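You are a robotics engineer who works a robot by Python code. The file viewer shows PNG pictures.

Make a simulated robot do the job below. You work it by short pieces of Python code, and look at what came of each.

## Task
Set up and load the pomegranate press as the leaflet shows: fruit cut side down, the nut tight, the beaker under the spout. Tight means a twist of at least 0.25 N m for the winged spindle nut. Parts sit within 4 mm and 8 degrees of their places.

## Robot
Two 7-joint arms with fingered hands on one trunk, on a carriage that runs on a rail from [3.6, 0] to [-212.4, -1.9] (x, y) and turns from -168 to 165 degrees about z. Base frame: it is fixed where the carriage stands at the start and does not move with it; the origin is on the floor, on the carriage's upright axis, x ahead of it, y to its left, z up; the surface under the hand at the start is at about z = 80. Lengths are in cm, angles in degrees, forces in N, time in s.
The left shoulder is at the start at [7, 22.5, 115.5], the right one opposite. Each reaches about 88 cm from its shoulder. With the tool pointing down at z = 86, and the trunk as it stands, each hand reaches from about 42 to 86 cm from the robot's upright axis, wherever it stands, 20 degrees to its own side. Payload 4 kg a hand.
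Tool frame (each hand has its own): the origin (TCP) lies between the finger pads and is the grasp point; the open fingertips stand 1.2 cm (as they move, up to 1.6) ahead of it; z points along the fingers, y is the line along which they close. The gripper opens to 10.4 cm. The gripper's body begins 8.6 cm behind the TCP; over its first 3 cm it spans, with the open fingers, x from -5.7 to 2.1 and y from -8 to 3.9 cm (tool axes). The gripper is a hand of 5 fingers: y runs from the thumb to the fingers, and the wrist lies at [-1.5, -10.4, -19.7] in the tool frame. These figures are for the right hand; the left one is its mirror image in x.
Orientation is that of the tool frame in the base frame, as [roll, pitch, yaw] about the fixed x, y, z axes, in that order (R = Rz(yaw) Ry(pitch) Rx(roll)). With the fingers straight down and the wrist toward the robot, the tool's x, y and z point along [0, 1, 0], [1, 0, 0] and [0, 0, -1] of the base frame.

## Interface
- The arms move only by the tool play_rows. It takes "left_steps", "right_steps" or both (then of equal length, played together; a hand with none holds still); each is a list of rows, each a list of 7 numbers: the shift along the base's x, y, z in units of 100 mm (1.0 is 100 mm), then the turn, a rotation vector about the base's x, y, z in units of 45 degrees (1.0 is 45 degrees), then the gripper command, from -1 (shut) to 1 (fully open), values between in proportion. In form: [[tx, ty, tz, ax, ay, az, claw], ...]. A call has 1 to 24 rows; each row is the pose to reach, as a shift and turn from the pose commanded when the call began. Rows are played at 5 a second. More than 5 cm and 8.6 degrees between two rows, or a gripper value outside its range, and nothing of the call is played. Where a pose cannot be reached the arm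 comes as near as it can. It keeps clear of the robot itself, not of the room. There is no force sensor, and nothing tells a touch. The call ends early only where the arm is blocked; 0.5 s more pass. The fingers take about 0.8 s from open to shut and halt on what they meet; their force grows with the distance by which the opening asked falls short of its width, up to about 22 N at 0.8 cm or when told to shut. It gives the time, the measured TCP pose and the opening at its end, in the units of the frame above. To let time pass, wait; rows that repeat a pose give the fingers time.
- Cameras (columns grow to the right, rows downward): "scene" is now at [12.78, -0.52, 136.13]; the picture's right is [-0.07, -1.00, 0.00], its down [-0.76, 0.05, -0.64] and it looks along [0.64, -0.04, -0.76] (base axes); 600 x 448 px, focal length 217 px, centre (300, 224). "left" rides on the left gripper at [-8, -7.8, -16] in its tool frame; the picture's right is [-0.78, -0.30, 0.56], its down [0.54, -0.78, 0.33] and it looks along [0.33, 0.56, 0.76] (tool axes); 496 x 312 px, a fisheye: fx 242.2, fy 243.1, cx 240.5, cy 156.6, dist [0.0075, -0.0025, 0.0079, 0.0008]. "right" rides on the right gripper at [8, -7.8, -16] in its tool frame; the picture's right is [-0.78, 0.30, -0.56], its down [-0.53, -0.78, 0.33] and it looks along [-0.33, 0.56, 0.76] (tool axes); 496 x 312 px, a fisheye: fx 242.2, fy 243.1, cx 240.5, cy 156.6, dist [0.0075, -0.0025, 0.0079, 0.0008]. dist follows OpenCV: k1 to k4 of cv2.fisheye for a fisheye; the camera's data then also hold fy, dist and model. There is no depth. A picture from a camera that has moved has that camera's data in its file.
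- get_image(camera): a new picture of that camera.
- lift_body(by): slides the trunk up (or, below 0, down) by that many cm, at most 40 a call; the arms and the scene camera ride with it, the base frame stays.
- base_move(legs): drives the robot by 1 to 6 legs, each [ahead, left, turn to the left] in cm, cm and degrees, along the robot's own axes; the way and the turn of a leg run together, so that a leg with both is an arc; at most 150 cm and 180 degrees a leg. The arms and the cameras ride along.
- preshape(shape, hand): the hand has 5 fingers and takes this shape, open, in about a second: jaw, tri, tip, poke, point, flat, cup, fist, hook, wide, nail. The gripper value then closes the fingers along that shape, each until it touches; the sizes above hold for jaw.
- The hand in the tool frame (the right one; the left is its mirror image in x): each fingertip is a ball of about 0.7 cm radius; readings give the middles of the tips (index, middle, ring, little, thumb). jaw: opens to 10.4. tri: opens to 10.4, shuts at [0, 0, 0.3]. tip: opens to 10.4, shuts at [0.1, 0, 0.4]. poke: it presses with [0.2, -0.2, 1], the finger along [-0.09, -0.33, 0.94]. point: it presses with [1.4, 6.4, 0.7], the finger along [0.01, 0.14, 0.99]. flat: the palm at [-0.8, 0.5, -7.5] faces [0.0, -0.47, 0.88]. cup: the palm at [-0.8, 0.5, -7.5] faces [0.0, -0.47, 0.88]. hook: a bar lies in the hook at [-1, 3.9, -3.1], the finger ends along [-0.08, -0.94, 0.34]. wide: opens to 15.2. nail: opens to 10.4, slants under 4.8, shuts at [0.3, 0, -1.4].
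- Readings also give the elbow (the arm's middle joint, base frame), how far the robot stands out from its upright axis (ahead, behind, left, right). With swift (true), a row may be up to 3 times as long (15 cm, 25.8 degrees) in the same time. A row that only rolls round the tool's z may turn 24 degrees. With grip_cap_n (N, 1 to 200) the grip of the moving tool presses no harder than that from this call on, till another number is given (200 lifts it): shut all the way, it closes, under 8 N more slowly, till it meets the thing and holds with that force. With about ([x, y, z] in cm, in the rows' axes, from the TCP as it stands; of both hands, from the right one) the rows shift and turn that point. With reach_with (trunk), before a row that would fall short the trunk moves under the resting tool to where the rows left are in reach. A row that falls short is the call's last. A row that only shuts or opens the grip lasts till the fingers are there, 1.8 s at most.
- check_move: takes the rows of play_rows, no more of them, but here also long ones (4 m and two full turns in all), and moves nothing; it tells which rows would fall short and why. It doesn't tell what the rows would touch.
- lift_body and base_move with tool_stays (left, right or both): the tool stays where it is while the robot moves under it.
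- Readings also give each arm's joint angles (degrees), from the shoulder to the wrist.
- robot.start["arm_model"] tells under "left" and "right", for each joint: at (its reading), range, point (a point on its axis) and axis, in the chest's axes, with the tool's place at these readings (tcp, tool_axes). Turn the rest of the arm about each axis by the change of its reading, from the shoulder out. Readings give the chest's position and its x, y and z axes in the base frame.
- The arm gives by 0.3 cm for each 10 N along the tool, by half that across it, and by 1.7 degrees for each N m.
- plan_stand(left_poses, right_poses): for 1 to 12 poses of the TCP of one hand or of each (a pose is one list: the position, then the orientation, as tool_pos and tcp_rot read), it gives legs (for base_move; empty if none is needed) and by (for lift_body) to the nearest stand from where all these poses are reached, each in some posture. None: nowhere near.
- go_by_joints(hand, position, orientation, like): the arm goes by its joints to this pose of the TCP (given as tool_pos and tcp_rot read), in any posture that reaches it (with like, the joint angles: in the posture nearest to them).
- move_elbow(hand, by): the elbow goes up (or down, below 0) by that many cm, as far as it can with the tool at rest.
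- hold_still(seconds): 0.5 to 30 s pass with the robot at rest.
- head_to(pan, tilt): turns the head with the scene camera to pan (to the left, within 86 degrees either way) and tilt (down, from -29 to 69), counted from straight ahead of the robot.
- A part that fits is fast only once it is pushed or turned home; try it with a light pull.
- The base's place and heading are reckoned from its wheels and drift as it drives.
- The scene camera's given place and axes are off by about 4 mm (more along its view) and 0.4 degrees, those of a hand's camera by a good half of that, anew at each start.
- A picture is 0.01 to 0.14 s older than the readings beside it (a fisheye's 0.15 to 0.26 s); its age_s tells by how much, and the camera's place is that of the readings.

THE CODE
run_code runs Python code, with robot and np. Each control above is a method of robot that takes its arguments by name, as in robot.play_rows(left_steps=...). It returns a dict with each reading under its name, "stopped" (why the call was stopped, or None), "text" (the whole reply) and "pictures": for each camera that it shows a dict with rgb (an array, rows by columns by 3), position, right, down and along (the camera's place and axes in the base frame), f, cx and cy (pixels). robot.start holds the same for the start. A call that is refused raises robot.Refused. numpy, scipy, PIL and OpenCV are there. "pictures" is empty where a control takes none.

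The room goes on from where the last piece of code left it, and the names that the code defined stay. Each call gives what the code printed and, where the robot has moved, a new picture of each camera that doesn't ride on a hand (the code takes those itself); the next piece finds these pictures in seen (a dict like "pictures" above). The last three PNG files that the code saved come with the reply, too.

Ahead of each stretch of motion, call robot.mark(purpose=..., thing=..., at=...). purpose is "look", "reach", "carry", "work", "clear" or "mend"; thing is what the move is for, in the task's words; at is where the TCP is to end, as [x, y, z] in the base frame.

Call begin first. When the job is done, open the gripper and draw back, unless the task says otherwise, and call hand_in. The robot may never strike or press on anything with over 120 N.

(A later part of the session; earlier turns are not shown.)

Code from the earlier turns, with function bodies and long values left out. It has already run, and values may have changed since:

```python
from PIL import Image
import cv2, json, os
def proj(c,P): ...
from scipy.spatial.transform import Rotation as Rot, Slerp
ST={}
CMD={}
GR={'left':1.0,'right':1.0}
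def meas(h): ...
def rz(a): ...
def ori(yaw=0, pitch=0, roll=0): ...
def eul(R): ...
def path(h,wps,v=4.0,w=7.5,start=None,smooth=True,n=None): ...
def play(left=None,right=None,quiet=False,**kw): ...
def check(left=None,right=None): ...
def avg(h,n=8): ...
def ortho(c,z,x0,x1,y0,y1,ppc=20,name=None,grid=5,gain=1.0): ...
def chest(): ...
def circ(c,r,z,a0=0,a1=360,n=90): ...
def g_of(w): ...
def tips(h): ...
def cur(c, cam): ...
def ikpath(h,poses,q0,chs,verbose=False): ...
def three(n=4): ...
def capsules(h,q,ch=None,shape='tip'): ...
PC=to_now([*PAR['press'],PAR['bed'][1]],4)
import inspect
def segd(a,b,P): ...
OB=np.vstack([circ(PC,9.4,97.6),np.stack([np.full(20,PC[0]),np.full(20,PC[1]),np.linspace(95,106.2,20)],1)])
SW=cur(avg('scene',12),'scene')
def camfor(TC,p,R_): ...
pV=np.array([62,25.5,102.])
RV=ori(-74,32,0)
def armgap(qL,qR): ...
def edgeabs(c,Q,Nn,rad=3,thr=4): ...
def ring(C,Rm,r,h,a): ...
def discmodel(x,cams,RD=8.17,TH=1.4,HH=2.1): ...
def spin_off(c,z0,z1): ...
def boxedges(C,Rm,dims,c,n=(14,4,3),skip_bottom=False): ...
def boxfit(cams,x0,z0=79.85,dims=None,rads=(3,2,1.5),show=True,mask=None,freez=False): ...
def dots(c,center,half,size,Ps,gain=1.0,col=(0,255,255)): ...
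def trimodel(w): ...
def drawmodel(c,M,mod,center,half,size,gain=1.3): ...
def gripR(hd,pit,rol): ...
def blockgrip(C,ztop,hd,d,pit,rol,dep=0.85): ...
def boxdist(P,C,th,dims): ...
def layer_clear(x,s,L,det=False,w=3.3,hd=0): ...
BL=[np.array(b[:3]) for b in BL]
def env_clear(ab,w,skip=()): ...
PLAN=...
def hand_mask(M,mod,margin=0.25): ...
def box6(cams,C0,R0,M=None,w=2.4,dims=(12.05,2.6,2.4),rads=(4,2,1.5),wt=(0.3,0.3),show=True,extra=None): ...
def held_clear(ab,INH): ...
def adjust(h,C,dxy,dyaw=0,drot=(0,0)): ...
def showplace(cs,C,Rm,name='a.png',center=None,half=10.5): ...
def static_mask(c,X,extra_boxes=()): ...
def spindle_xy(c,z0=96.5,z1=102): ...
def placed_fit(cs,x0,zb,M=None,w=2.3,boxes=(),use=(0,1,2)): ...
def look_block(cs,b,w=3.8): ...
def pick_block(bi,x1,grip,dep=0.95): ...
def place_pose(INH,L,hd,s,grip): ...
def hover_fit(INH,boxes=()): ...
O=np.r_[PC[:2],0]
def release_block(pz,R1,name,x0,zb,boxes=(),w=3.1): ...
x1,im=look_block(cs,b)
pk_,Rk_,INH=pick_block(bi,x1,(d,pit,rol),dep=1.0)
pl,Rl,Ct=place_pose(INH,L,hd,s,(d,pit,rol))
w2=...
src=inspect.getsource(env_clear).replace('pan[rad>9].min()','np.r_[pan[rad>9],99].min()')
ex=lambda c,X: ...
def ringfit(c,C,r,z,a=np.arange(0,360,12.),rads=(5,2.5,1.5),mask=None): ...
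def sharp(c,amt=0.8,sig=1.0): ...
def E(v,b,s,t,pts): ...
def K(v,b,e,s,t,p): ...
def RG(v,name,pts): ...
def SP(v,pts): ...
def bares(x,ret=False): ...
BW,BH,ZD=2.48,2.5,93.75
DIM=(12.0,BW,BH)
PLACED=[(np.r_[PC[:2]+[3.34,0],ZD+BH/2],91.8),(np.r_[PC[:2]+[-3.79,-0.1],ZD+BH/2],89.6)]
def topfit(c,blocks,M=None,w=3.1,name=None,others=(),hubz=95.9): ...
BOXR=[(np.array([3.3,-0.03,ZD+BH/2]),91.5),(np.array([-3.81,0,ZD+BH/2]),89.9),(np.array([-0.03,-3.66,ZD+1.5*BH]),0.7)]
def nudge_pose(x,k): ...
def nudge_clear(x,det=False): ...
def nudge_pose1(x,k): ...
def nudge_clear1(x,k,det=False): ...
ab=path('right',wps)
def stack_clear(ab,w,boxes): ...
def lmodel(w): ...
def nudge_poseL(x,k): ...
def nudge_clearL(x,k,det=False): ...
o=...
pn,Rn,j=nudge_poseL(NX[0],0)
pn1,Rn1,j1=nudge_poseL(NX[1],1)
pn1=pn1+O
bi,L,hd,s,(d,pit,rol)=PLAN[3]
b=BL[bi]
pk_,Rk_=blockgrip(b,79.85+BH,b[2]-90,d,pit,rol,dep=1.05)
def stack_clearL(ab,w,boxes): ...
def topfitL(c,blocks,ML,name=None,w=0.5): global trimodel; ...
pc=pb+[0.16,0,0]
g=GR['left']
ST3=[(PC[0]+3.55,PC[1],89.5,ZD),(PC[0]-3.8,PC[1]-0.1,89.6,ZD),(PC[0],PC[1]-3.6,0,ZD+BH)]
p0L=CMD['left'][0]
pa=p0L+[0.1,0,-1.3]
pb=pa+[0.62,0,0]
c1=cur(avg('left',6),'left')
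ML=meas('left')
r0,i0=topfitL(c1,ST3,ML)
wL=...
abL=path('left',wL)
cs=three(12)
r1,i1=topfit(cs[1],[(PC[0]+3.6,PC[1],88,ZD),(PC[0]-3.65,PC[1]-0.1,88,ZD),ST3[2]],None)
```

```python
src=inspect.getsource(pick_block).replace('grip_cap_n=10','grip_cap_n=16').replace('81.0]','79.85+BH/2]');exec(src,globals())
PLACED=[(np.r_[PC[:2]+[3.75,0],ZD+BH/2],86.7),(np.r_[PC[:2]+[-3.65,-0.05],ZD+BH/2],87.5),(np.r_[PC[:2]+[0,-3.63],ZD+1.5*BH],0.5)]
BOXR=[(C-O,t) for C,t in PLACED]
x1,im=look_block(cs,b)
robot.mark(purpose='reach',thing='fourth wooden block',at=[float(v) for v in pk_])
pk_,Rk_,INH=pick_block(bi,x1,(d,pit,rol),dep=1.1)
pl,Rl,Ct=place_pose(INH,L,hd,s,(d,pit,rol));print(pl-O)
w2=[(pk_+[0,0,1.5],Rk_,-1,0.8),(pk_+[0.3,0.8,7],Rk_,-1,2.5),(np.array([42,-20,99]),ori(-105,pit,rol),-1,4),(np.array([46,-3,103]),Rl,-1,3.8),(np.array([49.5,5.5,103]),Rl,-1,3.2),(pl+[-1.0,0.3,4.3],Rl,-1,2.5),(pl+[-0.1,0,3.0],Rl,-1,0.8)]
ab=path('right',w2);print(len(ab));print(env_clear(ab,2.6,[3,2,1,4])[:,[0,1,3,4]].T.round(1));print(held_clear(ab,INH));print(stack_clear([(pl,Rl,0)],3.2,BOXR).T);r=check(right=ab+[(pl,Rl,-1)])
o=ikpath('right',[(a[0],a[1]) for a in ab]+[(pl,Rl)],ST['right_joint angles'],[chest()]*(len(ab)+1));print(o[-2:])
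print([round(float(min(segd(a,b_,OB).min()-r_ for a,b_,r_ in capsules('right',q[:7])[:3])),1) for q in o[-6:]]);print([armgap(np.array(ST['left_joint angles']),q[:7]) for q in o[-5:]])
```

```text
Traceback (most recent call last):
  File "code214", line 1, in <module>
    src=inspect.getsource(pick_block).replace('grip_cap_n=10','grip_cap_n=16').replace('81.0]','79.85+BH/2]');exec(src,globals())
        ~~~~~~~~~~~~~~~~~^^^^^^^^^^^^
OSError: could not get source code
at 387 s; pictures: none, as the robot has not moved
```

```python
def pick_block(bi,x1,grip,dep=1.1,cap=16):
    d,pit,rol=grip;M=meas('right');e=M[0]-CMD['right'][0]
    b=0.7*np.array(x1)+0.3*BL[bi];b[2]=x1[2]
    pk_,Rk_=blockgrip(b,79.85+BH,b[2]-90,d,pit,rol,dep=dep);pk_=pk_-np.r_[0.6*e[:2],0]
    play(right=path('right',[(pk_+[0,0,1.5],Rk_,None,1.6),(pk_,Rk_,None,0.75)]),quiet=True);print(tips('right')[[0,1,4]])
    play(right=[(pk_,Rk_,-1)]*7,grip_cap_n=cap,quiet=True);w1=ST['right_gripper_width'];print(ST['time'],w1)
    if w1>2.35: play(right=[(pk_,Rk_,-1)]*3,quiet=True);print(ST['time'],ST['right_gripper_width'])
    M0=meas('right');c0=cur(avg('right',4),'right');print(((tips('right')-M0[0])@M0[1])[[0,1,4]])
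    xb,m=boxfit([c0],x1,dims=DIM,mask=hand_mask(M0,trimodel(2.4),0.1),rads=(6,3,1.5))
    INH=(M0[1].T@(np.r_[xb[:2],79.85+BH/2]-M0[0]),M0[1].T@rz(xb[2]));print('in hand',INH[0],eul(INH[1]))
    Image.fromarray(dots(c0,np.r_[xb[:2],82],9,620,[m(xb)[0][1]],gain=1.2)).save('a.png')
    return pk_,Rk_,INH
PLACED=[(np.r_[PC[:2]+[3.75,0],ZD+BH/2],86.7),(np.r_[PC[:2]+[-3.65,-0.05],ZD+BH/2],87.5),(np.r_[PC[:2]+[0,-3.63],ZD+1.5*BH],0.5)]
BOXR=[(C-O,t) for C,t in PLACED]
x1,im=look_block(cs,b);Image.fromarray(im).save('b.png')
assert np.linalg.norm(x1[:2]-b[:2])<0.6 and abs(x1[2]-b[2])<3
robot.mark(purpose='reach',thing='fourth wooden block',at=[float(v) for v in pk_])
pk_,Rk_,INH=pick_block(bi,x1,(d,pit,rol),dep=1.2)
pl,Rl,Ct=place_pose(INH,L,hd,s,(d,pit,rol));print(pl-O)
w2=[(pk_+[0,0,1.5],Rk_,-1,0.8),(pk_+[0.3,0.8,7],Rk_,-1,2.5),(np.array([42,-20,99]),ori(-105,pit,rol),-1,4),(np.array([46,-3,103]),Rl,-1,3.8),(np.array([49.5,5.5,103]),Rl,-1,3.2),(pl+[-1.0,0.3,4.3],Rl,-1,2.5),(pl+[-0.1,0,3.0],Rl,-1,0.8)]
ab=path('right',w2);print(len(ab));print(env_clear(ab,2.6,[3,2,1,4])[:,[0,1,3,4]].T.round(1));print(held_clear(ab,INH));print(stack_clear([(pl,Rl,0)],3.2,BOXR).T);r=check(right=ab+[(pl,Rl,-1)])
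o=ikpath('right',[(a[0],a[1]) for a in ab]+[(pl,Rl)],ST['right_joint angles'],[chest()]*(len(ab)+1));print(o[-2:])
print([round(float(min(segd(a,b_,OB).min()-r_ for a,b_,r_ in capsules('right',q[:7])[:3])),1) for q in o[-6:]]);print([armgap(np.array(ST['left_joint angles']),q[:7]) for q in o[-5:]])
```

```text
box [ 43.15 -39.23 -37.31] 0.26 46
d 2.43 lat -0.11
TEXT: ["right joints allow a turn about the tool's z of: [190.0, -90.0]"]
[[ 40.08 -40.22  81.25]
 [ 38.68 -39.06  81.09]
 [ 42.59 -35.48  81.17]]
TEXT: ["right joints allow a turn about the tool's z of: [190.0, -90.0]"]
390.4 2.2
[[ 0.81  1.59  0.43]
 [-0.81  1.54  0.38]
 [-0.03 -2.01  0.34]]
box [ 43.15 -39.09 -35.59] 0.18 41
in hand [ 2.64 -0.12  0.64] [-179.59   -3.79   -1.73]
[-2.73  3.59 97.95]
22
[[18.5 18.6 18.9 19.4 18.4 17.3 16.8 16.9 15.9 13.9 11.4  9.1  7.1  5.9  5.1  4.5  4.3  4.   3.8  3.8  3.4  3.1]
 [27.  27.  26.6 26.3 24.3 22.  20.1 18.8 18.1 16.8 14.5 12.9 12.2 12.2 10.9  9.6  8.   6.2  3.9  1.8  1.4  0.9]
 [17.5 17.7 18.  18.5 17.9 17.5 17.7 18.1 17.2 15.8 14.3 13.2 12.4 11.9 11.8 12.2 13.2 13.1 12.2 11.7 11.2 10.7]
 [ 6.   6.2  7.3  8.7 11.8 15.6 14.6 14.4 15.2 16.1 16.9 17.7 18.8 20.5 22.1 23.6 25.3 26.3 26.5 26.6 26.1 25.7]]
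[[32.6 32.6 32.2 31.9 29.9 27.2 24.1 20.7 16.9 13.1  9.2  5.6  2.9  3.3  3.6  3.6  3.6  3.4  3.1  2.8  2.2  1.7]
 [41.5 41.5 41.1 40.7 38.8 36.1 33.  29.5 25.8 21.9 18.1 14.2 10.4  6.8  3.8  2.   1.   1.6  1.9  2.1  2.   1.8]]
[[1.2 0.8 0.6]]
23 rows: every row is in reach
right fingertips at the last pose, as now bent (base frame): [[57.0, 4.3, 97.6], [55.4, 4.4, 97.5], [53.4, 6.8, 103.9], [52.2, 6.8, 104.4], [56.3, 8.0, 97.6]]
[[ 114.04  -16.35 -118.01   62.41  -68.4   106.61  -20.24    0.01]
 [ 111.02  -16.79 -119.4    62.6   -69.85  104.47  -18.91    0.  ]]
[18.4, 17.4, 16.6, 15.9, 15.2, 13.0]
[12.7, 11.3, 10.8, 10.3, 8.7]
at 390 s; pictures: scene, b.png, a.png
```

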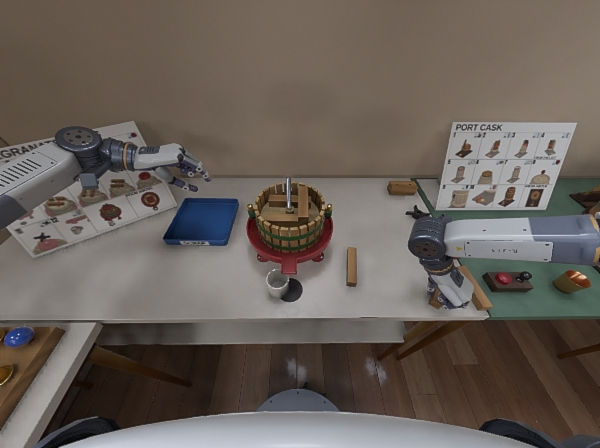

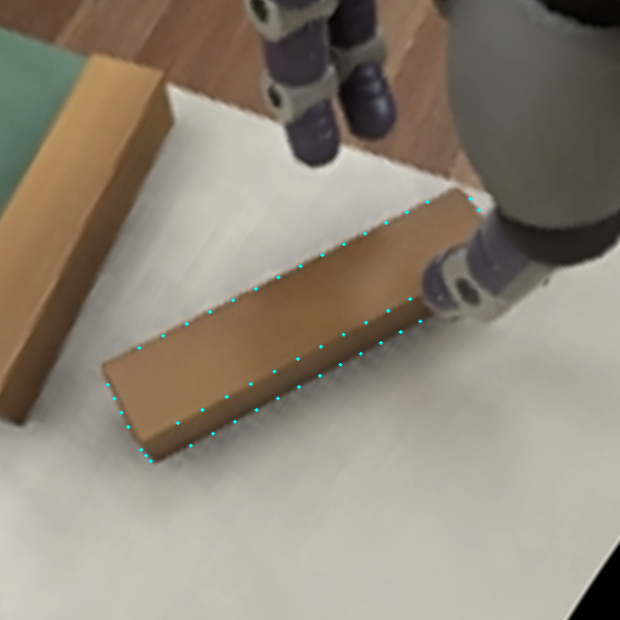

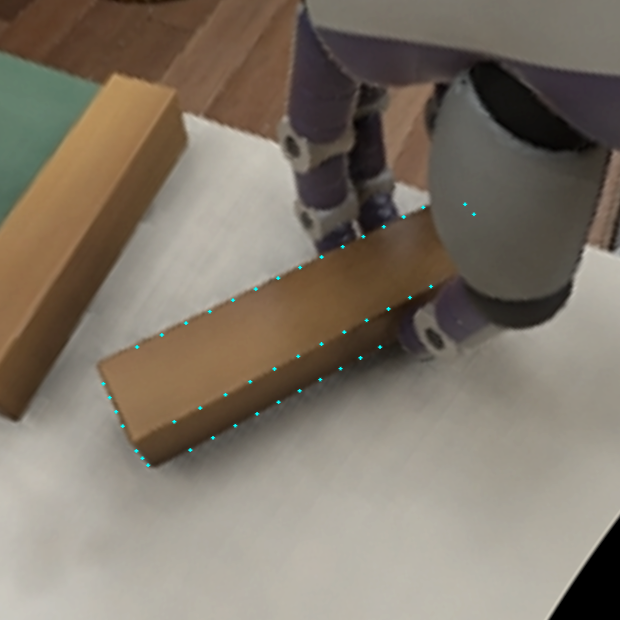

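```python
w2=[(pk_+[0,0,1.5],Rk_,-1,0.8),(pk_+[0.3,0.8,7],Rk_,-1,2.5),(np.array([42,-20,100]),ori(-105,pit,rol),-1,4),(np.array([45,-3,104]),Rl,-1,3.8),(np.array([48,5.8,104]),Rl,-1,3.2),(pl+[-1.0,0.4,4.5],Rl,-1,2.5),(pl+[-0.1,0,3.0],Rl,-1,0.8)]
ab=path('right',w2);print(held_clear(ab,INH).min(1));r=check(right=ab)
assert 'every row is in reach' in r['text']
robot.mark(purpose='carry',thing='fourth wooden block',at=[float(v) for v in pl])
play(right=ab)
def hover2(INH,placed,tilt0=(0,8,16)):
    cs=three(8);M=meas('right')
    C0=M[0]+M[1]@INH[0];R0=M[1]@INH[1];ex=lambda c,X:static_mask(c,X,placed);piv=M[0]+M[1]@[0.4,0,0.35];best=None
    for t in tilt0:
        dR=Rot.from_rotvec(np.radians(t)*R0[:,1]).as_matrix()
        (Cb,Rb),md=box6([cs[0]],piv+dR@(C0-piv),dR@R0,M,extra=ex,dims=DIM,show=False,wt=(1.5,0.6))
        c,P,T_=md[0];Q=proj(c,P);D=proj(c,P+0.05*T_)-Q;D/=np.linalg.norm(D,axis=1)[:,None];q,ok=edgeabs(c,Q,np.c_[D[:,1],-D[:,0]],1.5,6)
        sc=(ok&(np.linalg.norm(q-Q,axis=1)<0.5)).mean()
        if best is None or sc>best[0]: best=(sc,Cb,Rb,t)
    sc,Cb,Rb,t=best;print('right only',round(sc,2),t,Cb-O,eul(Rb),M[1].T@(Cb-M[0]))
    (Cb2,Rb2),md2=box6(cs,Cb,Rb,M,extra=ex,dims=DIM,rads=(2.5,1.5,1.2),show=False,wt=(1.5,0.6))
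    print('all',Cb2-O,eul(Rb2),M[1].T@(Cb2-M[0]))
    Image.fromarray(np.hstack([dots(c,np.r_[PC[:2]*0.5+Cb[:2]*0.5,Cb[2]-1],10,620,[P,circ(PC,0.5,106.25,n=10)],gain=1.3) for c,P,_ in md2])).save('a.png')
    return cs,M,Cb,Rb,Cb2,Rb2
cs,M,Cb,Rb,Cb2,Rb2=hover2(INH,PLACED)
```

```text
[1.7 1.8]
22 rows: every row is in reach
right fingertips at the last pose, as now bent (base frame): [[56.9, 4.3, 100.6], [55.3, 4.4, 100.5], [53.3, 6.8, 106.9], [52.1, 6.8, 107.4], [56.2, 8.0, 100.6]]
TEXT: ["right joints allow a turn about the tool's z of: [210.0, -160.0]"]
right t 395.4 pos [ 56.21   6.12 100.86] err [ 0.02  0.21 -0.09] rot err 0.3 w 2.1 J [106.3, -13.6, -106.0, 62.0, -81.2, 115.2, -17.9] elb [41.47, -12.74, 124.61]
right only 0.73 0 [ -0.21   3.81 100.62] [ 0.54 -0.11 -0.3 ] [ 2.57 -0.09  0.43]
all [ -0.09   3.72 100.42] [ 0.28  2.99 -1.36] [ 2.68 -0.01  0.64]
at 395 s; pictures: scene, a.png
```

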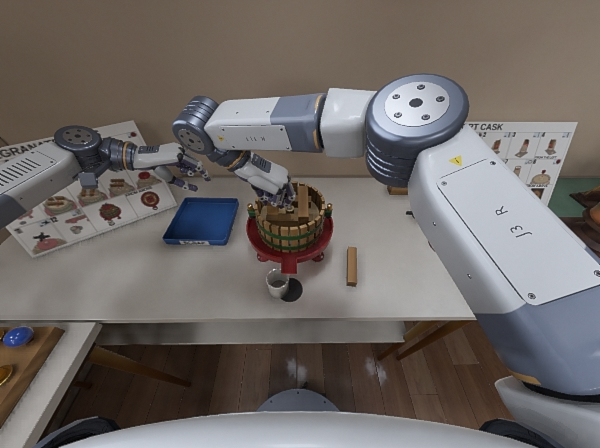

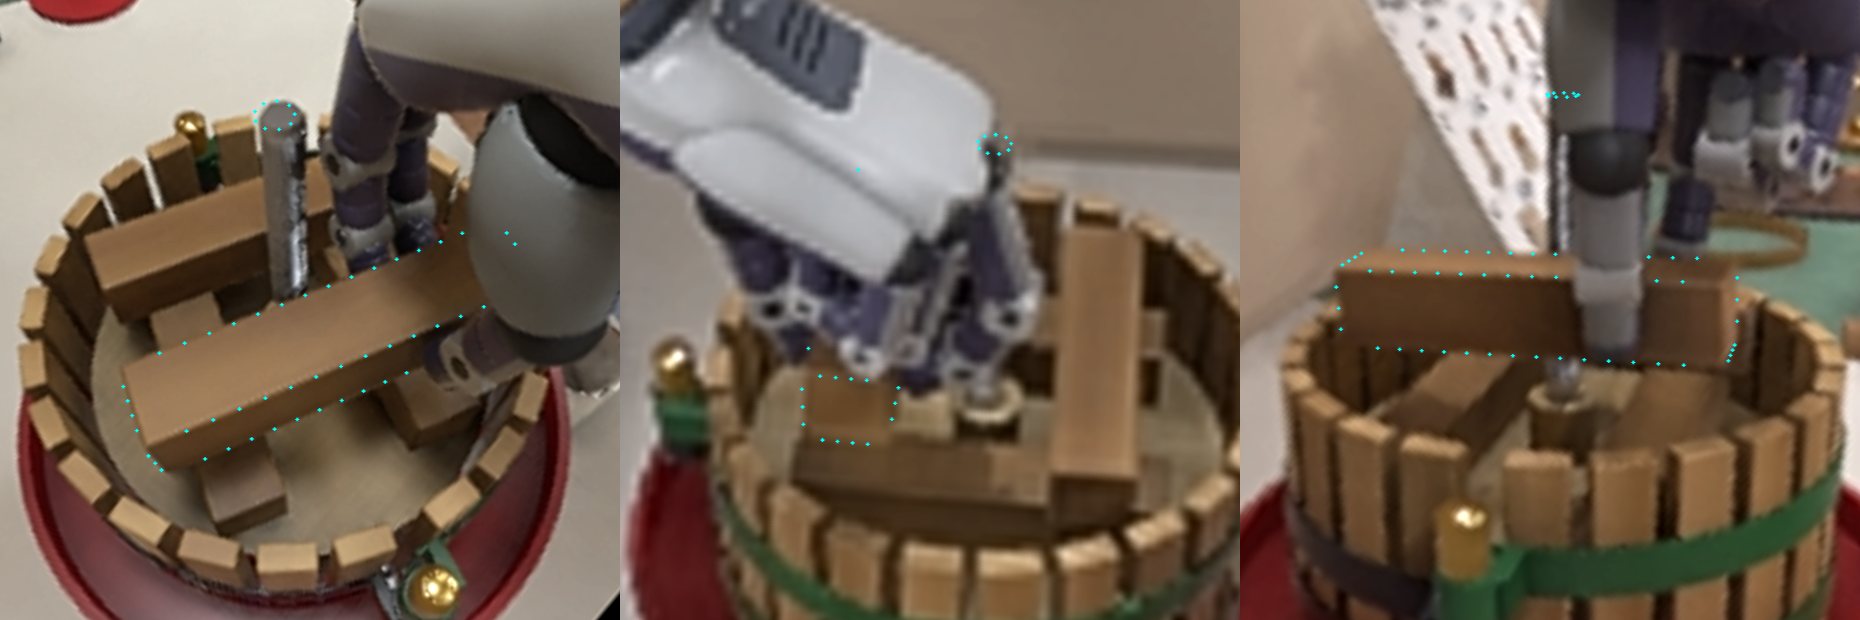

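```python
p1,R1=adjust('right',Cb2,[0.06,-0.05],0.6)
pz=p1-[0,0,2.97]
play(right=path('right',[(p1-[0,0,1.9],R1,-1,0.95),(pz,R1,-1,0.36)]))
cs=three(10);M=meas('right')
ST4=[(C[0],C[1],t,C[2]-BH/2) for C,t in PLACED]+[(PC[0],PC[1]+3.6,0,ZD+BH)]
r0,i0=topfit(cs[0],ST4,M,2.3)
r1,i1=topfit(cs[1],ST4,M,2.3)
Image.fromarray(np.hstack([i0,i1])).save('a.png')
```

```text
TEXT: ["right joints allow a turn about the tool's z of: [210.0, -160.0]"]
right t 396.6 pos [56.19  5.95 98.07] err [-0.06  0.12  0.09] rot err 0.1 w 2.14 J [102.7, -13.3, -106.2, 62.9, -84.3, 113.8, -16.8] elb [42.06, -12.95, 122.75]
hub [-0.16 -0.03] 9
block 0 rel hub [ 3.74 -0.03] 86.4 22
block 1 rel hub [-3.24 -0.07] 87.6 14
block 2 rel hub [-0.03 -3.58] 0.3 31
block 3 rel hub [-0.01  3.5 ] 0.4 44
hub [ 1.17 -0.58] 10
block 0 rel hub [2.7  0.65] 85.6 14
block 1 rel hub [-2.68 -1.17] 88.9 21
block 2 rel hub [-1.25 -2.94] 0.2 46
block 3 rel hub [-0.96  4.39] 0.8 11
at 397 s; pictures: scene, a.png
```

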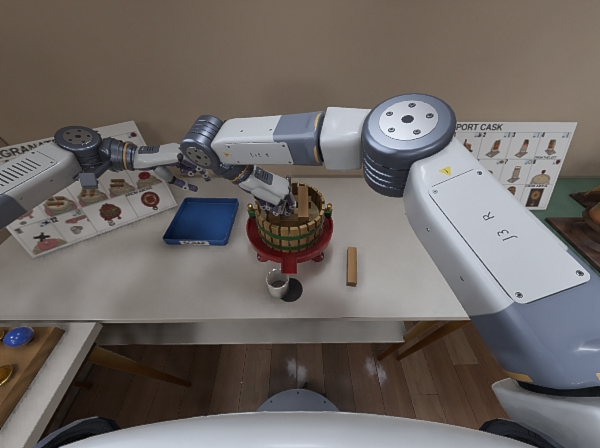

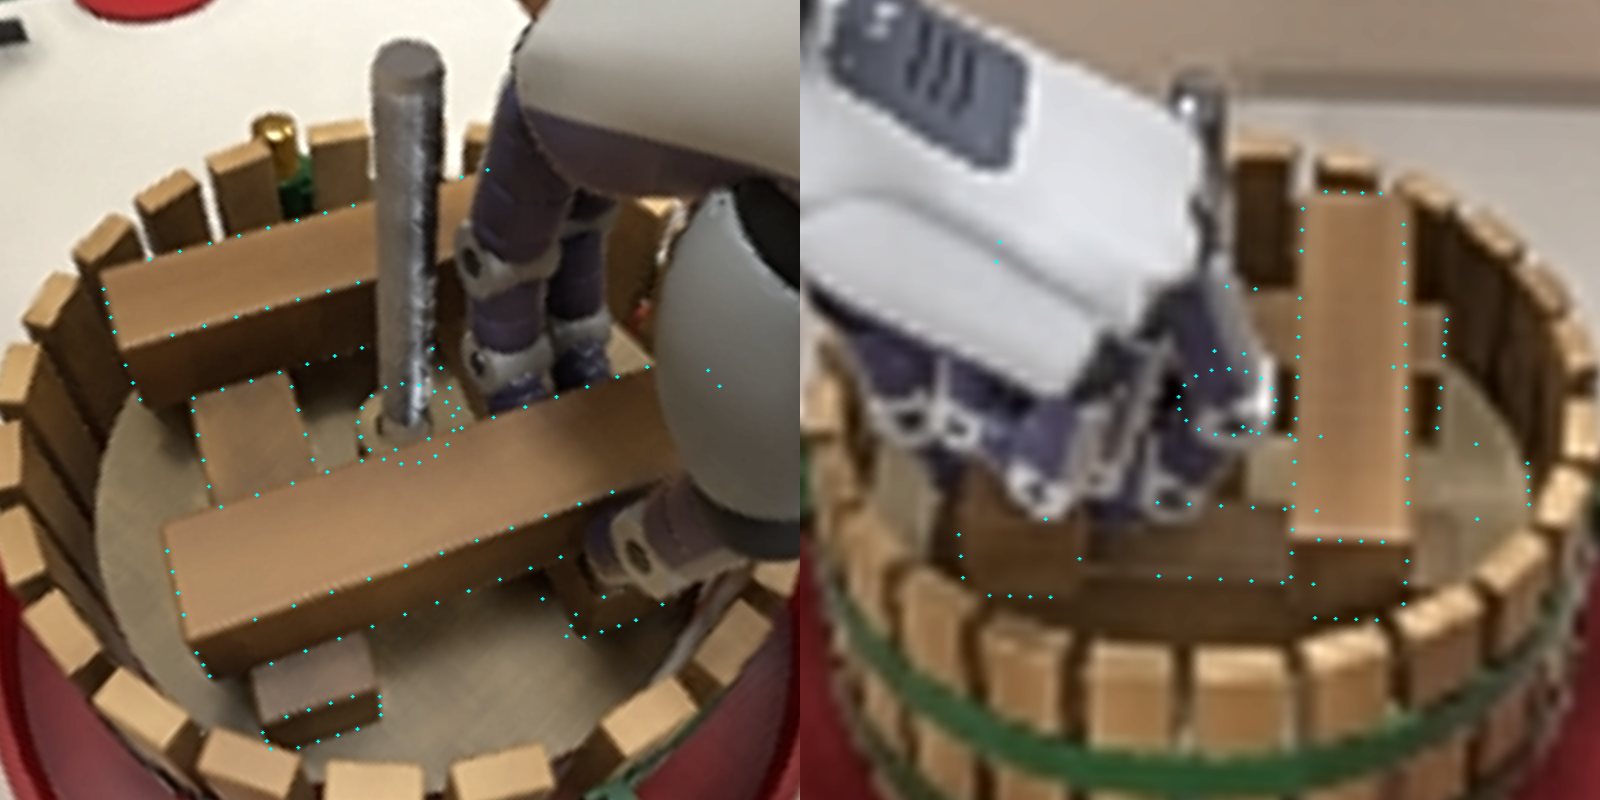

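```python
robot.mark(purpose='clear',thing='fourth wooden block',at=[float(v) for v in pz+[-2,0,6]])
pz=pz+[0,0.04,0]
play(right=[(pz,R1,g_of(3.1))]*2,grip_cap_n=3,quiet=True);print(tips('right')[[0,1,4]]-O,ST['right_gripper_width'])
c1=cur(avg('right',6),'right');M1=meas('right');r0,i0=topfit(c1,ST4,M1,3.1)
PLACED.append((np.r_[PC[:2]+[0,3.55],ZD+1.5*BH],0.4));BOXR=[(C-O,t) for C,t in PLACED]
bi,L,hd,s,(d,pit,rol)=PLAN[4];b=BL[bi];pk_,Rk_=blockgrip(b,79.85+BH,b[2]-90,d,pit,rol,dep=1.2)
w1=[(pz+[-0.15,0,2.2],R1,None,1.1),(pz+[-2,-0.3,5.0],R1,None,2)]
w2=[(np.array([49.5,-6,103.5]),ori(-90,0,5),None,3.8),(np.array([42.5,-42,94]),ori(-86,0,5),g_of(3.8),4.5),(pk_+[0,0,6],Rk_,None,3),(pk_+[0,0,4.5],Rk_,None,1.0)]
ab=path('right',w1+w2);print(stack_clear(ab[:10],3.1,BOXR));r=check(right=ab+[(pk_,Rk_,0)])
im=ortho(SW,82.5,34,56,-64,-42,ppc=30,gain=1.4);Image.fromarray(np.hstack([cv2.resize(i0,(660,660)),im])).save('a.png')
```

```text
TEXT: ["right joints allow a turn about the tool's z of: [210.0, -160.0]"]
[[-1.94  1.36 97.64]
 [-3.63  1.55 97.53]
 [-2.65  5.95 97.66]] 3.2
hub [-0.17 -0.11] 11
block 0 rel hub [3.74 0.07] 86.5 22
block 1 rel hub [-3.93 -0.41] 84.9 9
block 2 rel hub [ 0.06 -3.69] 0.8 31
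block 3 rel hub [0.01 3.74] -0.4 47
[[ 1.7  2.3  3.5  4.6  4.4  4.6  5.   6.1  8.8 12.1]
 [ 0.9  1.   2.   3.2  5.3  6.8  9.3 12.  13.3 15.3]
 [ 0.2  0.7  2.1  3.2  3.4  4.   5.   6.9 10.2 13.8]]
21 rows: every row is in reach
right fingertips at the last pose, as now bent (base frame): [[42.3, -50.2, 81.1], [40.6, -50.3, 81.1], [38.3, -47.6, 86.8], [37.1, -47.6, 87.5], [41.2, -45.8, 81.1]]
at 398 s; pictures: scene, a.png
```

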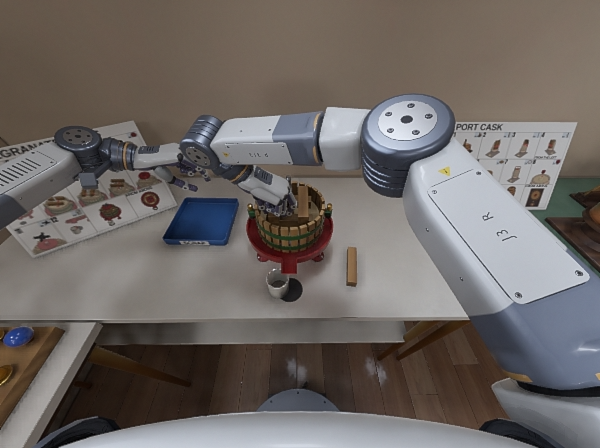

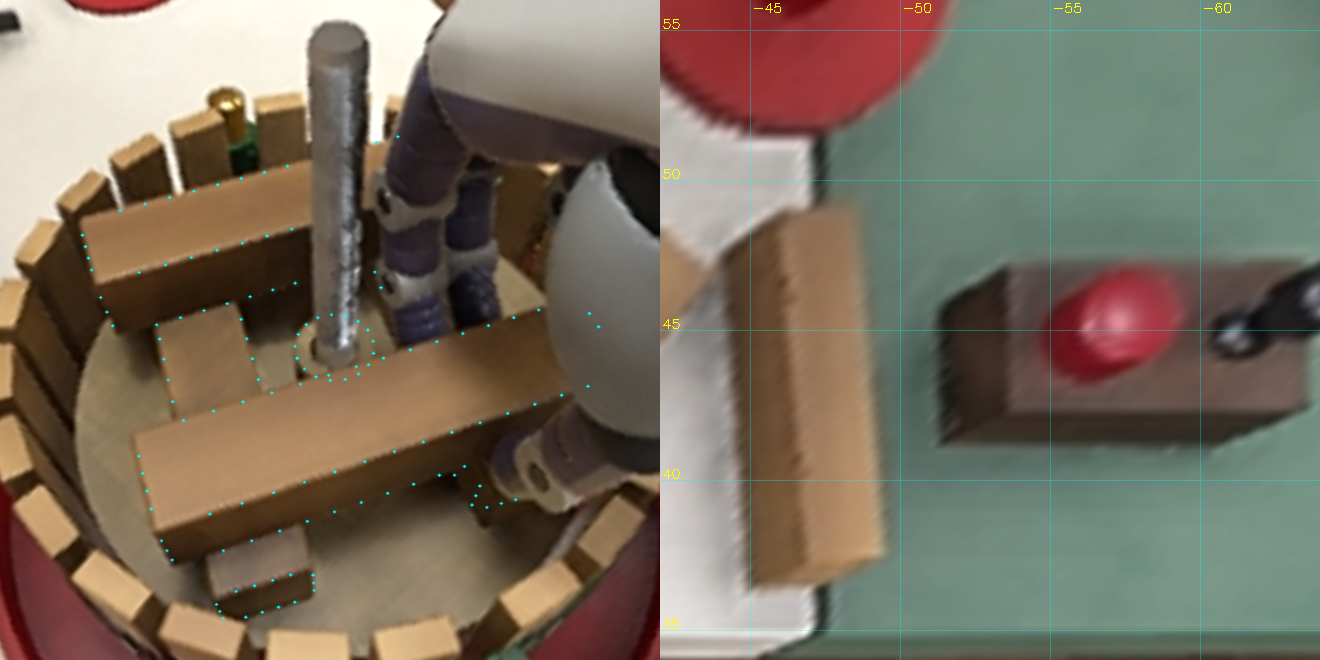

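```python
play(right=path('right',w1),grip_cap_n=200,quiet=True)
robot.mark(purpose='reach',thing='fifth wooden block',at=[float(v) for v in pk_])
play(right=path('right',w2))
cs=three(10);M=meas('right');print(tips('right')[[0,1,4]])
ST4=[(C[0],C[1],t,C[2]-BH/2) for C,t in PLACED]
r1,i1=topfit(cs[1],ST4,None)
x1,im=look_block(cs,b)
Image.fromarray(np.hstack([cv2.resize(im,(800,800)),i1])).save('a.png')
```

```text
TEXT: ["right joints allow a turn about the tool's z of: [210.0, -160.0]"]
TEXT: ["right joints allow a turn about the tool's z of: [250.0, -90.0]"]
right t 403.2 pos [ 41.37 -48.18  86.02] err [ 0.02 -0.04  0.02] rot err 0.4 w 3.83 J [109.2, 86.8, -131.6, 126.8, -134.5, 92.8, -46.6] elb [13.42, -56.52, 116.11]
[[ 42.53 -50.67  85.68]
 [ 40.73 -50.85  85.57]
 [ 41.17 -45.63  85.67]]
hub [-0.1 -0. ] 22
block 0 rel hub [3.73 0.07] 86.9 23
block 1 rel hub [-3.7  -0.57] 85.5 22
block 2 rel hub [ 0.16 -3.52] 0.3 45
block 3 rel hub [0.19 3.72] -0.4 46
box [ 43.42 -47.8    4.56] 0.18 44
d 2.05 lat -0.22
at 403 s; pictures: scene, a.png
```

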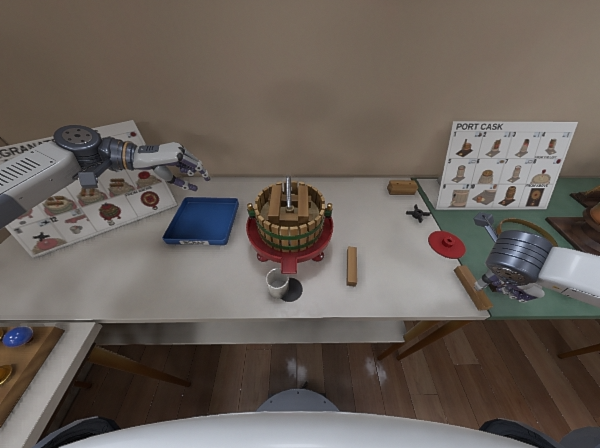

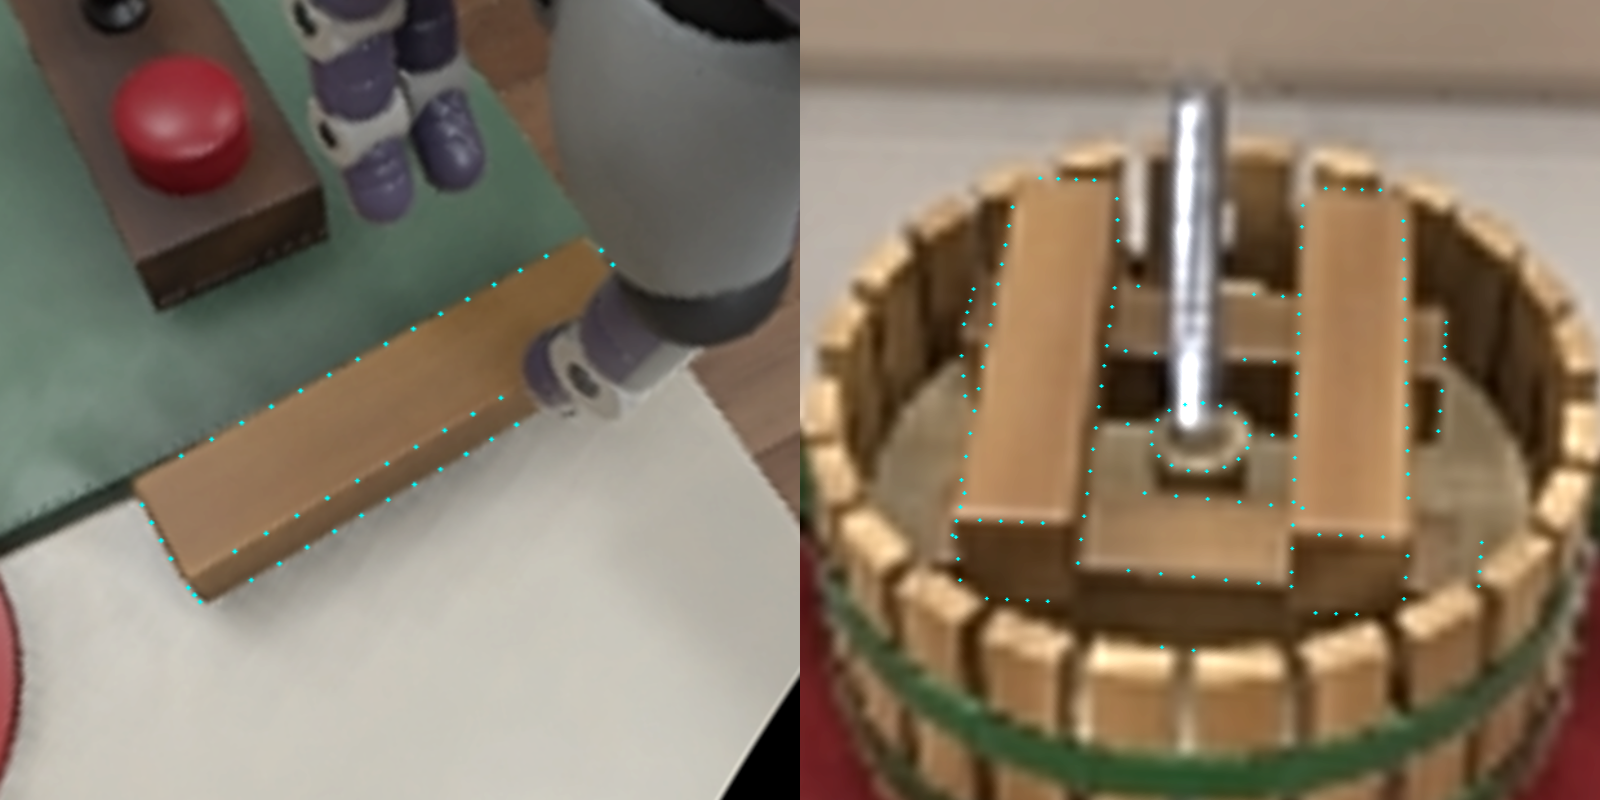

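```python
assert np.linalg.norm(x1[:2]-b[:2])<0.6 and abs(x1[2]-b[2])<3
pk_,Rk_,INH=pick_block(bi,x1,(d,pit,rol),dep=1.2)
ZD=93.82
pl,Rl,Ct=place_pose(INH,L,hd,s,(d,pit,rol));print(pl-O)
w2=[(pk_+[0,0.1,1.5],Rk_,-1,0.8),(pk_+[1,2,7],Rk_,-1,2.5),(np.array([54,-28,102]),ori(-45,pit,rol),-1,4),(np.array([63,-10,105.5]),ori(-4,pit,rol),-1,3.8),(pl+[0.4,-1.0,4.2],Rl,-1,2.5),(pl+[0,-0.1,3.0],Rl,-1,0.8)]
ab=path('right',w2);print(len(ab));print(stack_clear(ab,2.6,BOXR));print(held_clear(ab,INH));print(stack_clear([(pl,Rl,0)],3.2,BOXR).T);r=check(right=ab+[(pl,Rl,-1)])
```

```text
TEXT: ["right joints allow a turn about the tool's z of: [250.0, -90.0]"]
[[ 42.53 -50.6   81.06]
 [ 40.73 -50.79  80.95]
 [ 41.13 -45.56  81.04]]
TEXT: ["right joints allow a turn about the tool's z of: [250.0, -90.0]"]
406.6 1.94
[[ 0.81  1.53  0.41]
 [-0.89  1.67  0.4 ]
 [ 0.01 -2.02  0.31]]
box [ 43.21 -47.89   5.47] 0.18 39
in hand [ 1.86 -0.08  0.5 ] [-179.62   -4.69   -1.  ]
[  3.59  -1.87 100.41]
22
[[31.  31.  30.5 30.2 28.6 26.2 24.2 22.9 22.1 21.4 18.9 15.9 13.  10.5  8.5  7.4  6.6  6.4  6.   6.   5.5  5.1]
 [39.6 39.5 38.6 37.7 35.8 32.5 29.6 26.9 24.7 22.9 21.2 19.3 17.7 16.5 14.3 11.5  9.   6.6  4.2  1.8  1.2  0.7]
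 [32.9 32.9 32.5 32.2 30.8 28.9 26.7 25.1 23.9 23.3 21.9 19.1 16.4 14.1 11.6  9.1  7.2  5.7  5.1  4.7  4.1  3.5]]
[[39.8 39.7 38.8 38.  35.  31.1 27.4 23.7 20.1 16.7 13.5 10.   7.2  5.4  5.5  6.1  6.   5.8  5.5  5.3  4.7  4.2]
 [48.7 48.6 47.7 46.8 43.8 40.  36.2 32.6 29.  25.5 22.  18.2 14.6 11.2  8.   5.3  3.3  2.4  2.3  2.2  2.   1.8]]
[[2.4 0.5 0.5]]
23 rows: every row is in reach
right fingertips at the last pose, as now bent (base frame): [[64.2, 1.4, 100.0], [64.2, -0.4, 99.9], [61.8, -2.4, 106.5], [61.8, -3.6, 106.9], [60.6, 0.6, 100.0]]
at 407 s; pictures: scene, a.png
```

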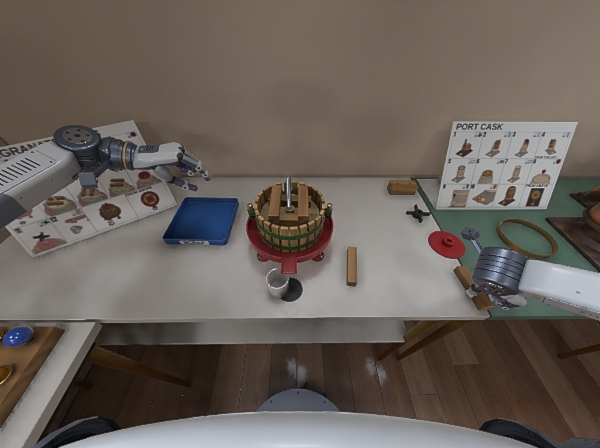

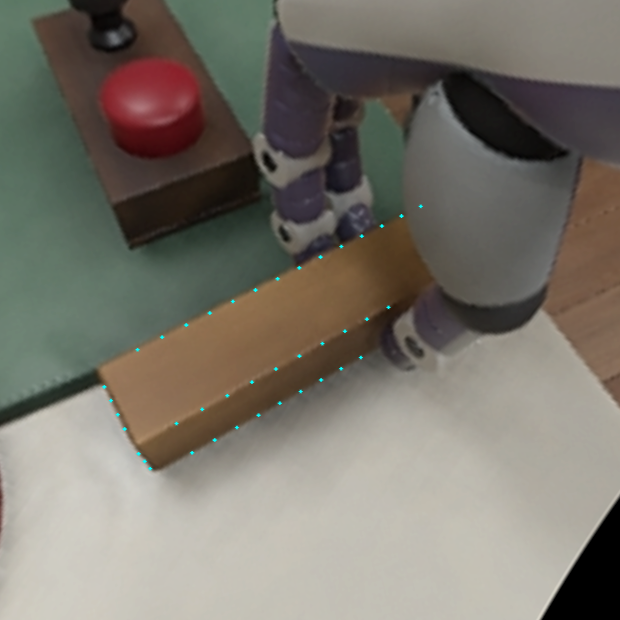

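```python
robot.mark(purpose='carry',thing='fifth wooden block',at=[float(v) for v in pl])
play(right=ab)
cs,M,Cb,Rb,Cb2,Rb2=hover2(INH,PLACED)
```

```text
TEXT: ["right joints allow a turn about the tool's z of: [120.0, -50.0]"]
right t 412.0 pos [ 62.63   0.42 103.46] err [0.02 0.06 0.05] rot err 0.2 w 1.87 J [105.3, 20.9, -97.6, 96.7, -111.9, 74.1, -96.8] elb [41.58, -32.93, 124.52]
right only 0.88 8 [  3.32  -0.17 103.03] [ 1.79 11.78 89.09] [ 1.69 -0.32  0.58]
all [  3.62  -0.09 102.21] [ 2.58 12.55 89.12] [ 1.69 -0.02  1.41]
at 412 s; pictures: scene, a.png
```

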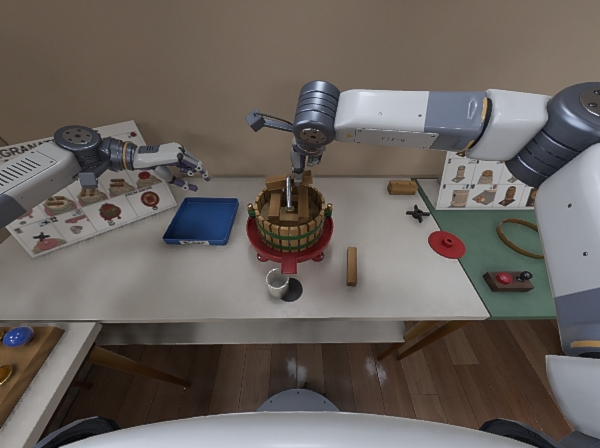

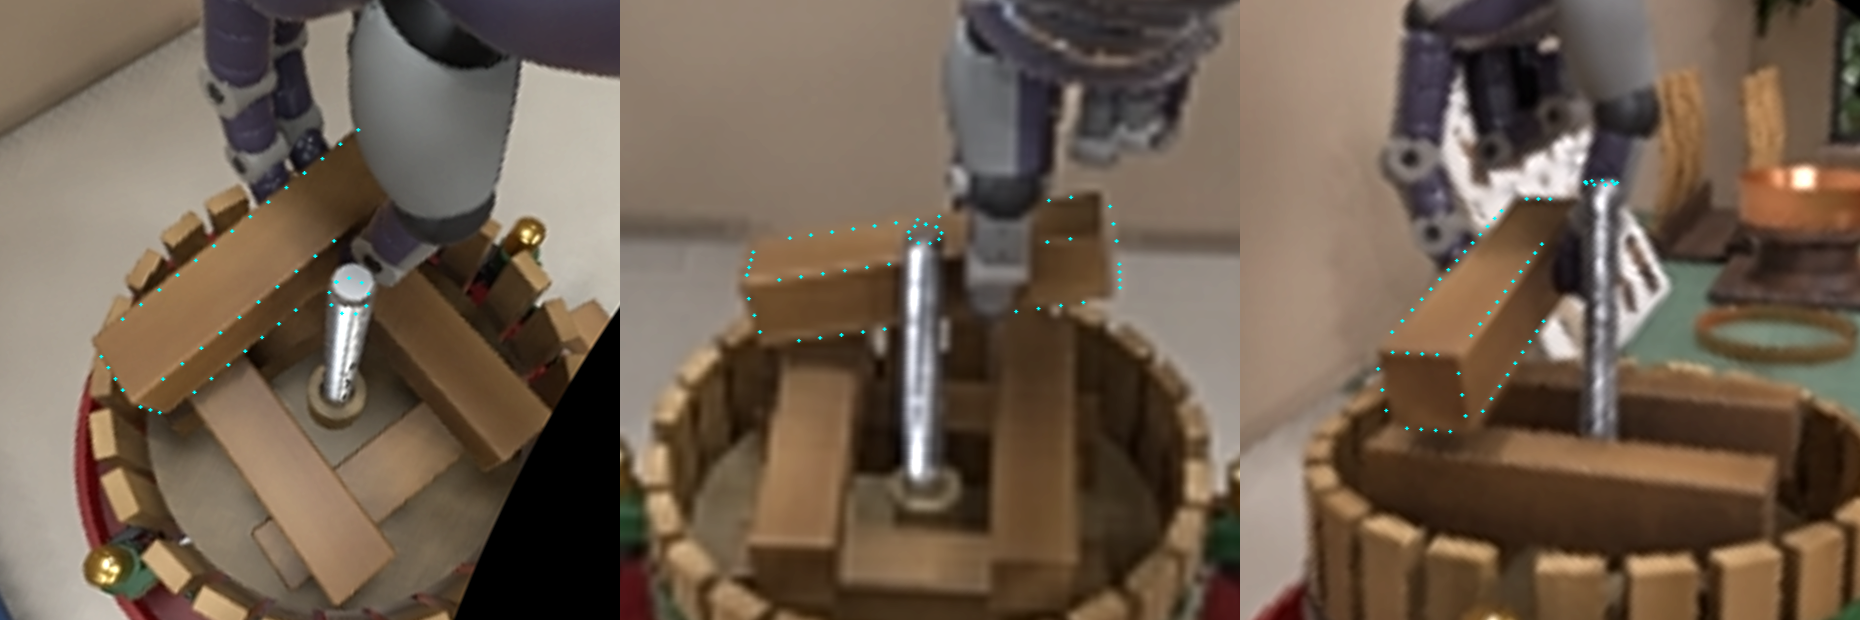

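```python
p1,R1=adjust('right',Cb2,[0.02,0.0],0.6)
pz=p1-[0,0,2.3]
play(right=path('right',[(p1+[0,0.12,-0.9],R1,-1,0.45),(pz,R1,-1,0.3)]))
cs=three(10);M=meas('right');print(tips('right')[[0,1,4]]-O)
(Cb,Rb),md=box6(cs,np.r_[PC[:2]+[3.55,0],ZD+2.5*BH],rz(90),M,extra=lambda c,X:static_mask(c,X,PLACED),dims=DIM,rads=(3,2,1.2),wt=(1.0,0.4))
print(Cb-O,eul(Rb),M[1].T@(Cb-M[0]))
ST5=[(C[0],C[1],t,ZD+BH*(i//2)) for i,(C,t) in enumerate(PLACED)]+[(PC[0]+3.55,PC[1],90,ZD+2*BH)]
r0,i0=topfit(cs[0],ST5,M,2.3,hubz=95.98)
Image.fromarray(np.hstack([cv2.resize(i0,(620,620))]+[dots(c,np.r_[PC[:2]+[1.5,0],100],9,620,[P],gain=1.4) for c,P,_ in md[1:]])).save('a.png')
```

```text
TEXT: ["right joints allow a turn about the tool's z of: [120.0, -50.0]"]
right t 414.2 pos [ 62.81   0.36 101.21] err [0.16 0.   0.1 ] rot err 0.2 w 1.87 J [103.3, 20.7, -99.0, 97.2, -114.4, 72.7, -95.7] elb [41.82, -32.79, 123.34]
[[  5.38  -1.05 100.89]
 [  5.46  -2.83 100.74]
 [  1.89  -1.88 100.92]]
box6 delta [ 0.07  0.1   0.17 -2.44  0.87  1.82] 0.27 132
[  3.62   0.1  100.24] [ 0.91  2.43 91.84] [ 1.97 -0.2   1.15]
hub [ 0.18 -0.1 ] 21
block 0 rel hub [ 3.63 -0.04] 86.2 10
block 1 rel hub [-3.69 -0.17] 87.9 16
block 2 rel hub [-0.   -3.57] -0.0 30
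block 3 rel hub [0.08 3.78] -0.4 28
block 4 rel hub [3.56 0.23] 92.9 37
at 414 s; pictures: scene, a.png
```

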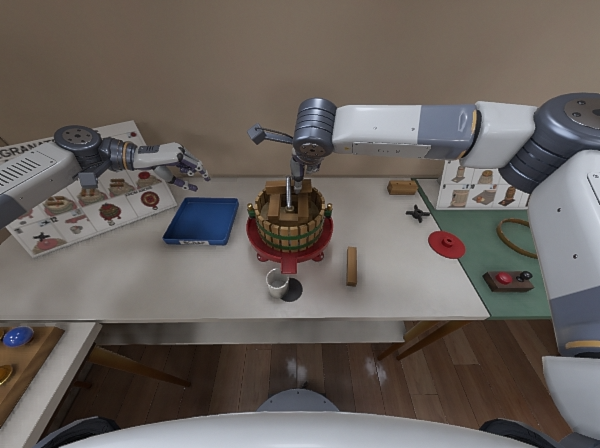

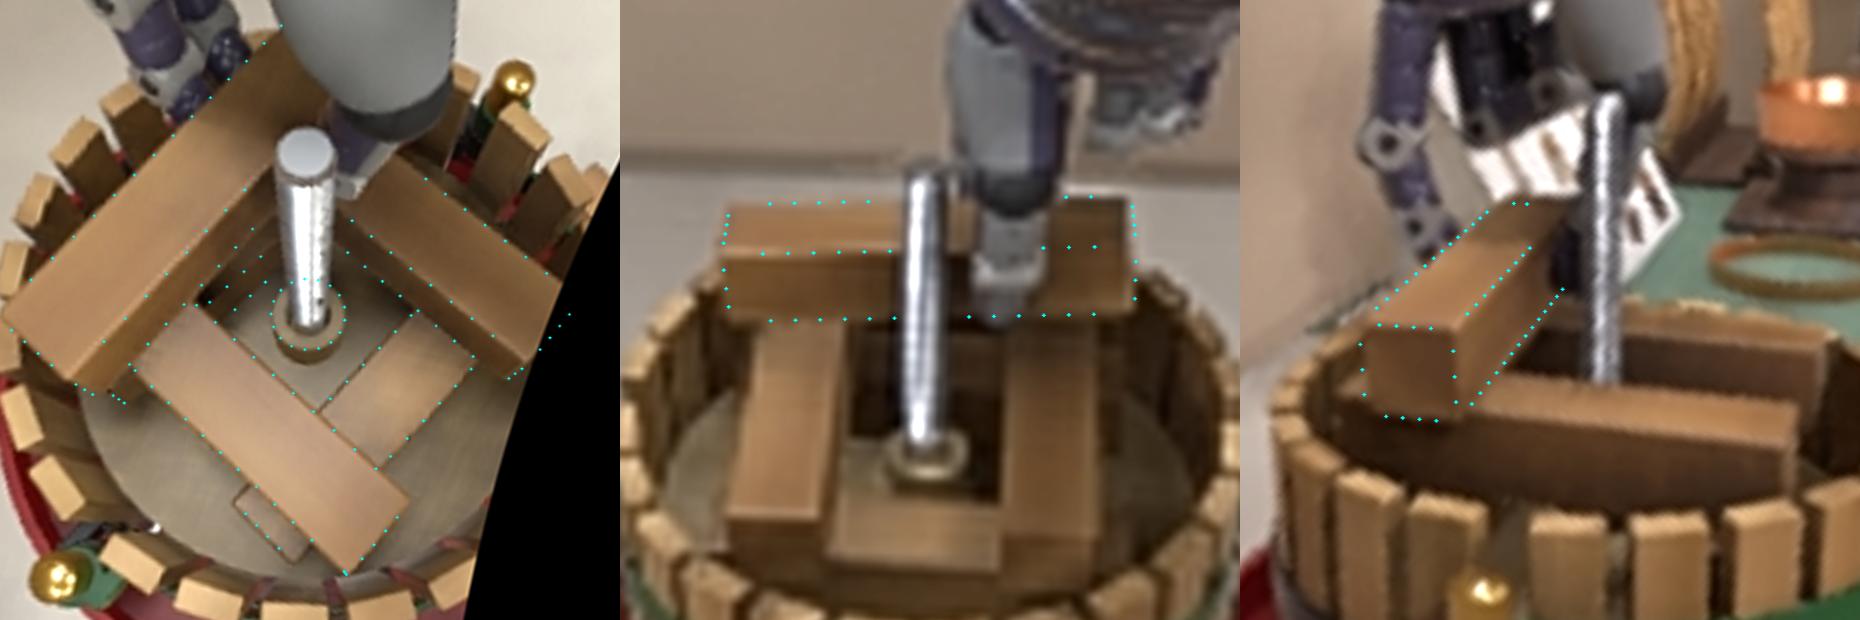

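```python
pz=pz+[0.0,-0.13,-0.27]
play(right=[(pz+[0,0.05,0.12],R1,-1),(pz,R1,-1)],quiet=True);print(meas('right')[0]-pz)
robot.mark(purpose='clear',thing='fifth wooden block',at=[float(v) for v in pz+[0,-2,5]])
play(right=[(pz,R1,g_of(3.1))]*2,grip_cap_n=3,quiet=True);print(tips('right')[[0,1,4]]-O,ST['right_gripper_width'])
c1=cur(avg('right',8),'right');M1=meas('right');r0,i0=topfit(c1,ST5,M1,3.1,hubz=95.98,name='a.png')
PLACED.append((np.r_[PC[:2]+r0[4][:2],ZD+2.5*BH],r0[4][2]));BOXR=[(C-O,t) for C,t in PLACED]
bi,L,hd,s,(d,pit,rol)=PLAN[5];d,pit,rol=2.5,-2,12;b=BL[bi];pk_,Rk_=blockgrip(b,79.85+BH,b[2]-90,d,pit,rol,dep=1.2)
plx,Rlx=blockgrip(PC[:2]+[-3.6,0],ZD+3*BH,0,d,pit,rol,dep=1.2);print('place clear',stack_clear([(plx,Rlx,0)],3.2,BOXR).T,'pick',env_clear([(pk_,Rk_,0)],3.8,range(6)).round(1))
w1=[(pz+[0,-0.15,2.0],R1,None,1.0),(pz+[-0.3,-3,4.0],R1,None,2)]
w2=[(np.array([56,-12,103]),ori(-35,-1,9),None,3.8),(np.array([47,-17,94]),ori(-88,-2,12),g_of(3.8),4.2),(pk_+[-0.2,-0.3,6],Rk_,None,3),(pk_+[0,0,4.5],Rk_,None,1.0)]
ab=path('right',w1+w2);print(stack_clear(ab,3.1,BOXR));print(env_clear(ab,3.5,range(6))[:,3].round(1));r=check(right=ab+[(pk_,Rk_,0)])
```

```text
TEXT: ["right joints allow a turn about the tool's z of: [120.0, -50.0]"]
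[-0.02  0.11  0.  ]
TEXT: ["right joints allow a turn about the tool's z of: [120.0, -50.0]"]
[[  5.76  -1.02 100.48]
 [  5.82  -2.84 100.3 ]
 [  1.07  -1.83 100.46]] 2.96
hub [ 0.12 -0.12] 21
block 0 rel hub [3.66 0.01] 85.5 10
block 1 rel hub [-3.73 -0.1 ] 88.7 16
block 2 rel hub [ 0.08 -3.6 ] 0.1 29
block 3 rel hub [0.04 3.72] -0.6 24
block 4 rel hub [3.38 0.08] 91.6 40
place clear [[2.6 0.7 0.4]] pick [[ 1.6  9.7  4.   3.  99.  10.4]]
[[ 3.5  4.3  5.2  6.   5.6  5.3  5.   5.4  5.9  5.8  6.   6.7  7.4  8.2  9.   9.7  9.   7.3  6.   5.1]
 [ 0.9  0.9  2.4  3.9  5.5  7.3  9.2 11.1 12.7 13.3 12.7 12.2 11.9 11.8 12.1 12.6 11.3 10.3  9.9  9.7]
 [ 0.   0.6  1.6  2.4  2.2  3.1  4.9  7.1  8.3  8.3  8.4  8.7  9.3 10.  10.7 11.4 10.5  8.2  6.8  6. ]]
[ 7.8  8.2  7.8  7.6  6.5  5.7  5.2  5.1  5.4  5.4  6.   7.2  8.2  9.2 10.3 11.4 10.9  8.6  6.9  6.1]
21 rows: every row is in reach
right fingertips at the last pose, as now bent (base frame): [[48.1, -17.8, 81.2], [46.4, -17.5, 80.8], [44.0, -14.3, 86.4], [42.8, -14.0, 87.0], [48.0, -13.0, 81.2]]
at 416 s; pictures: scene, a.png
```

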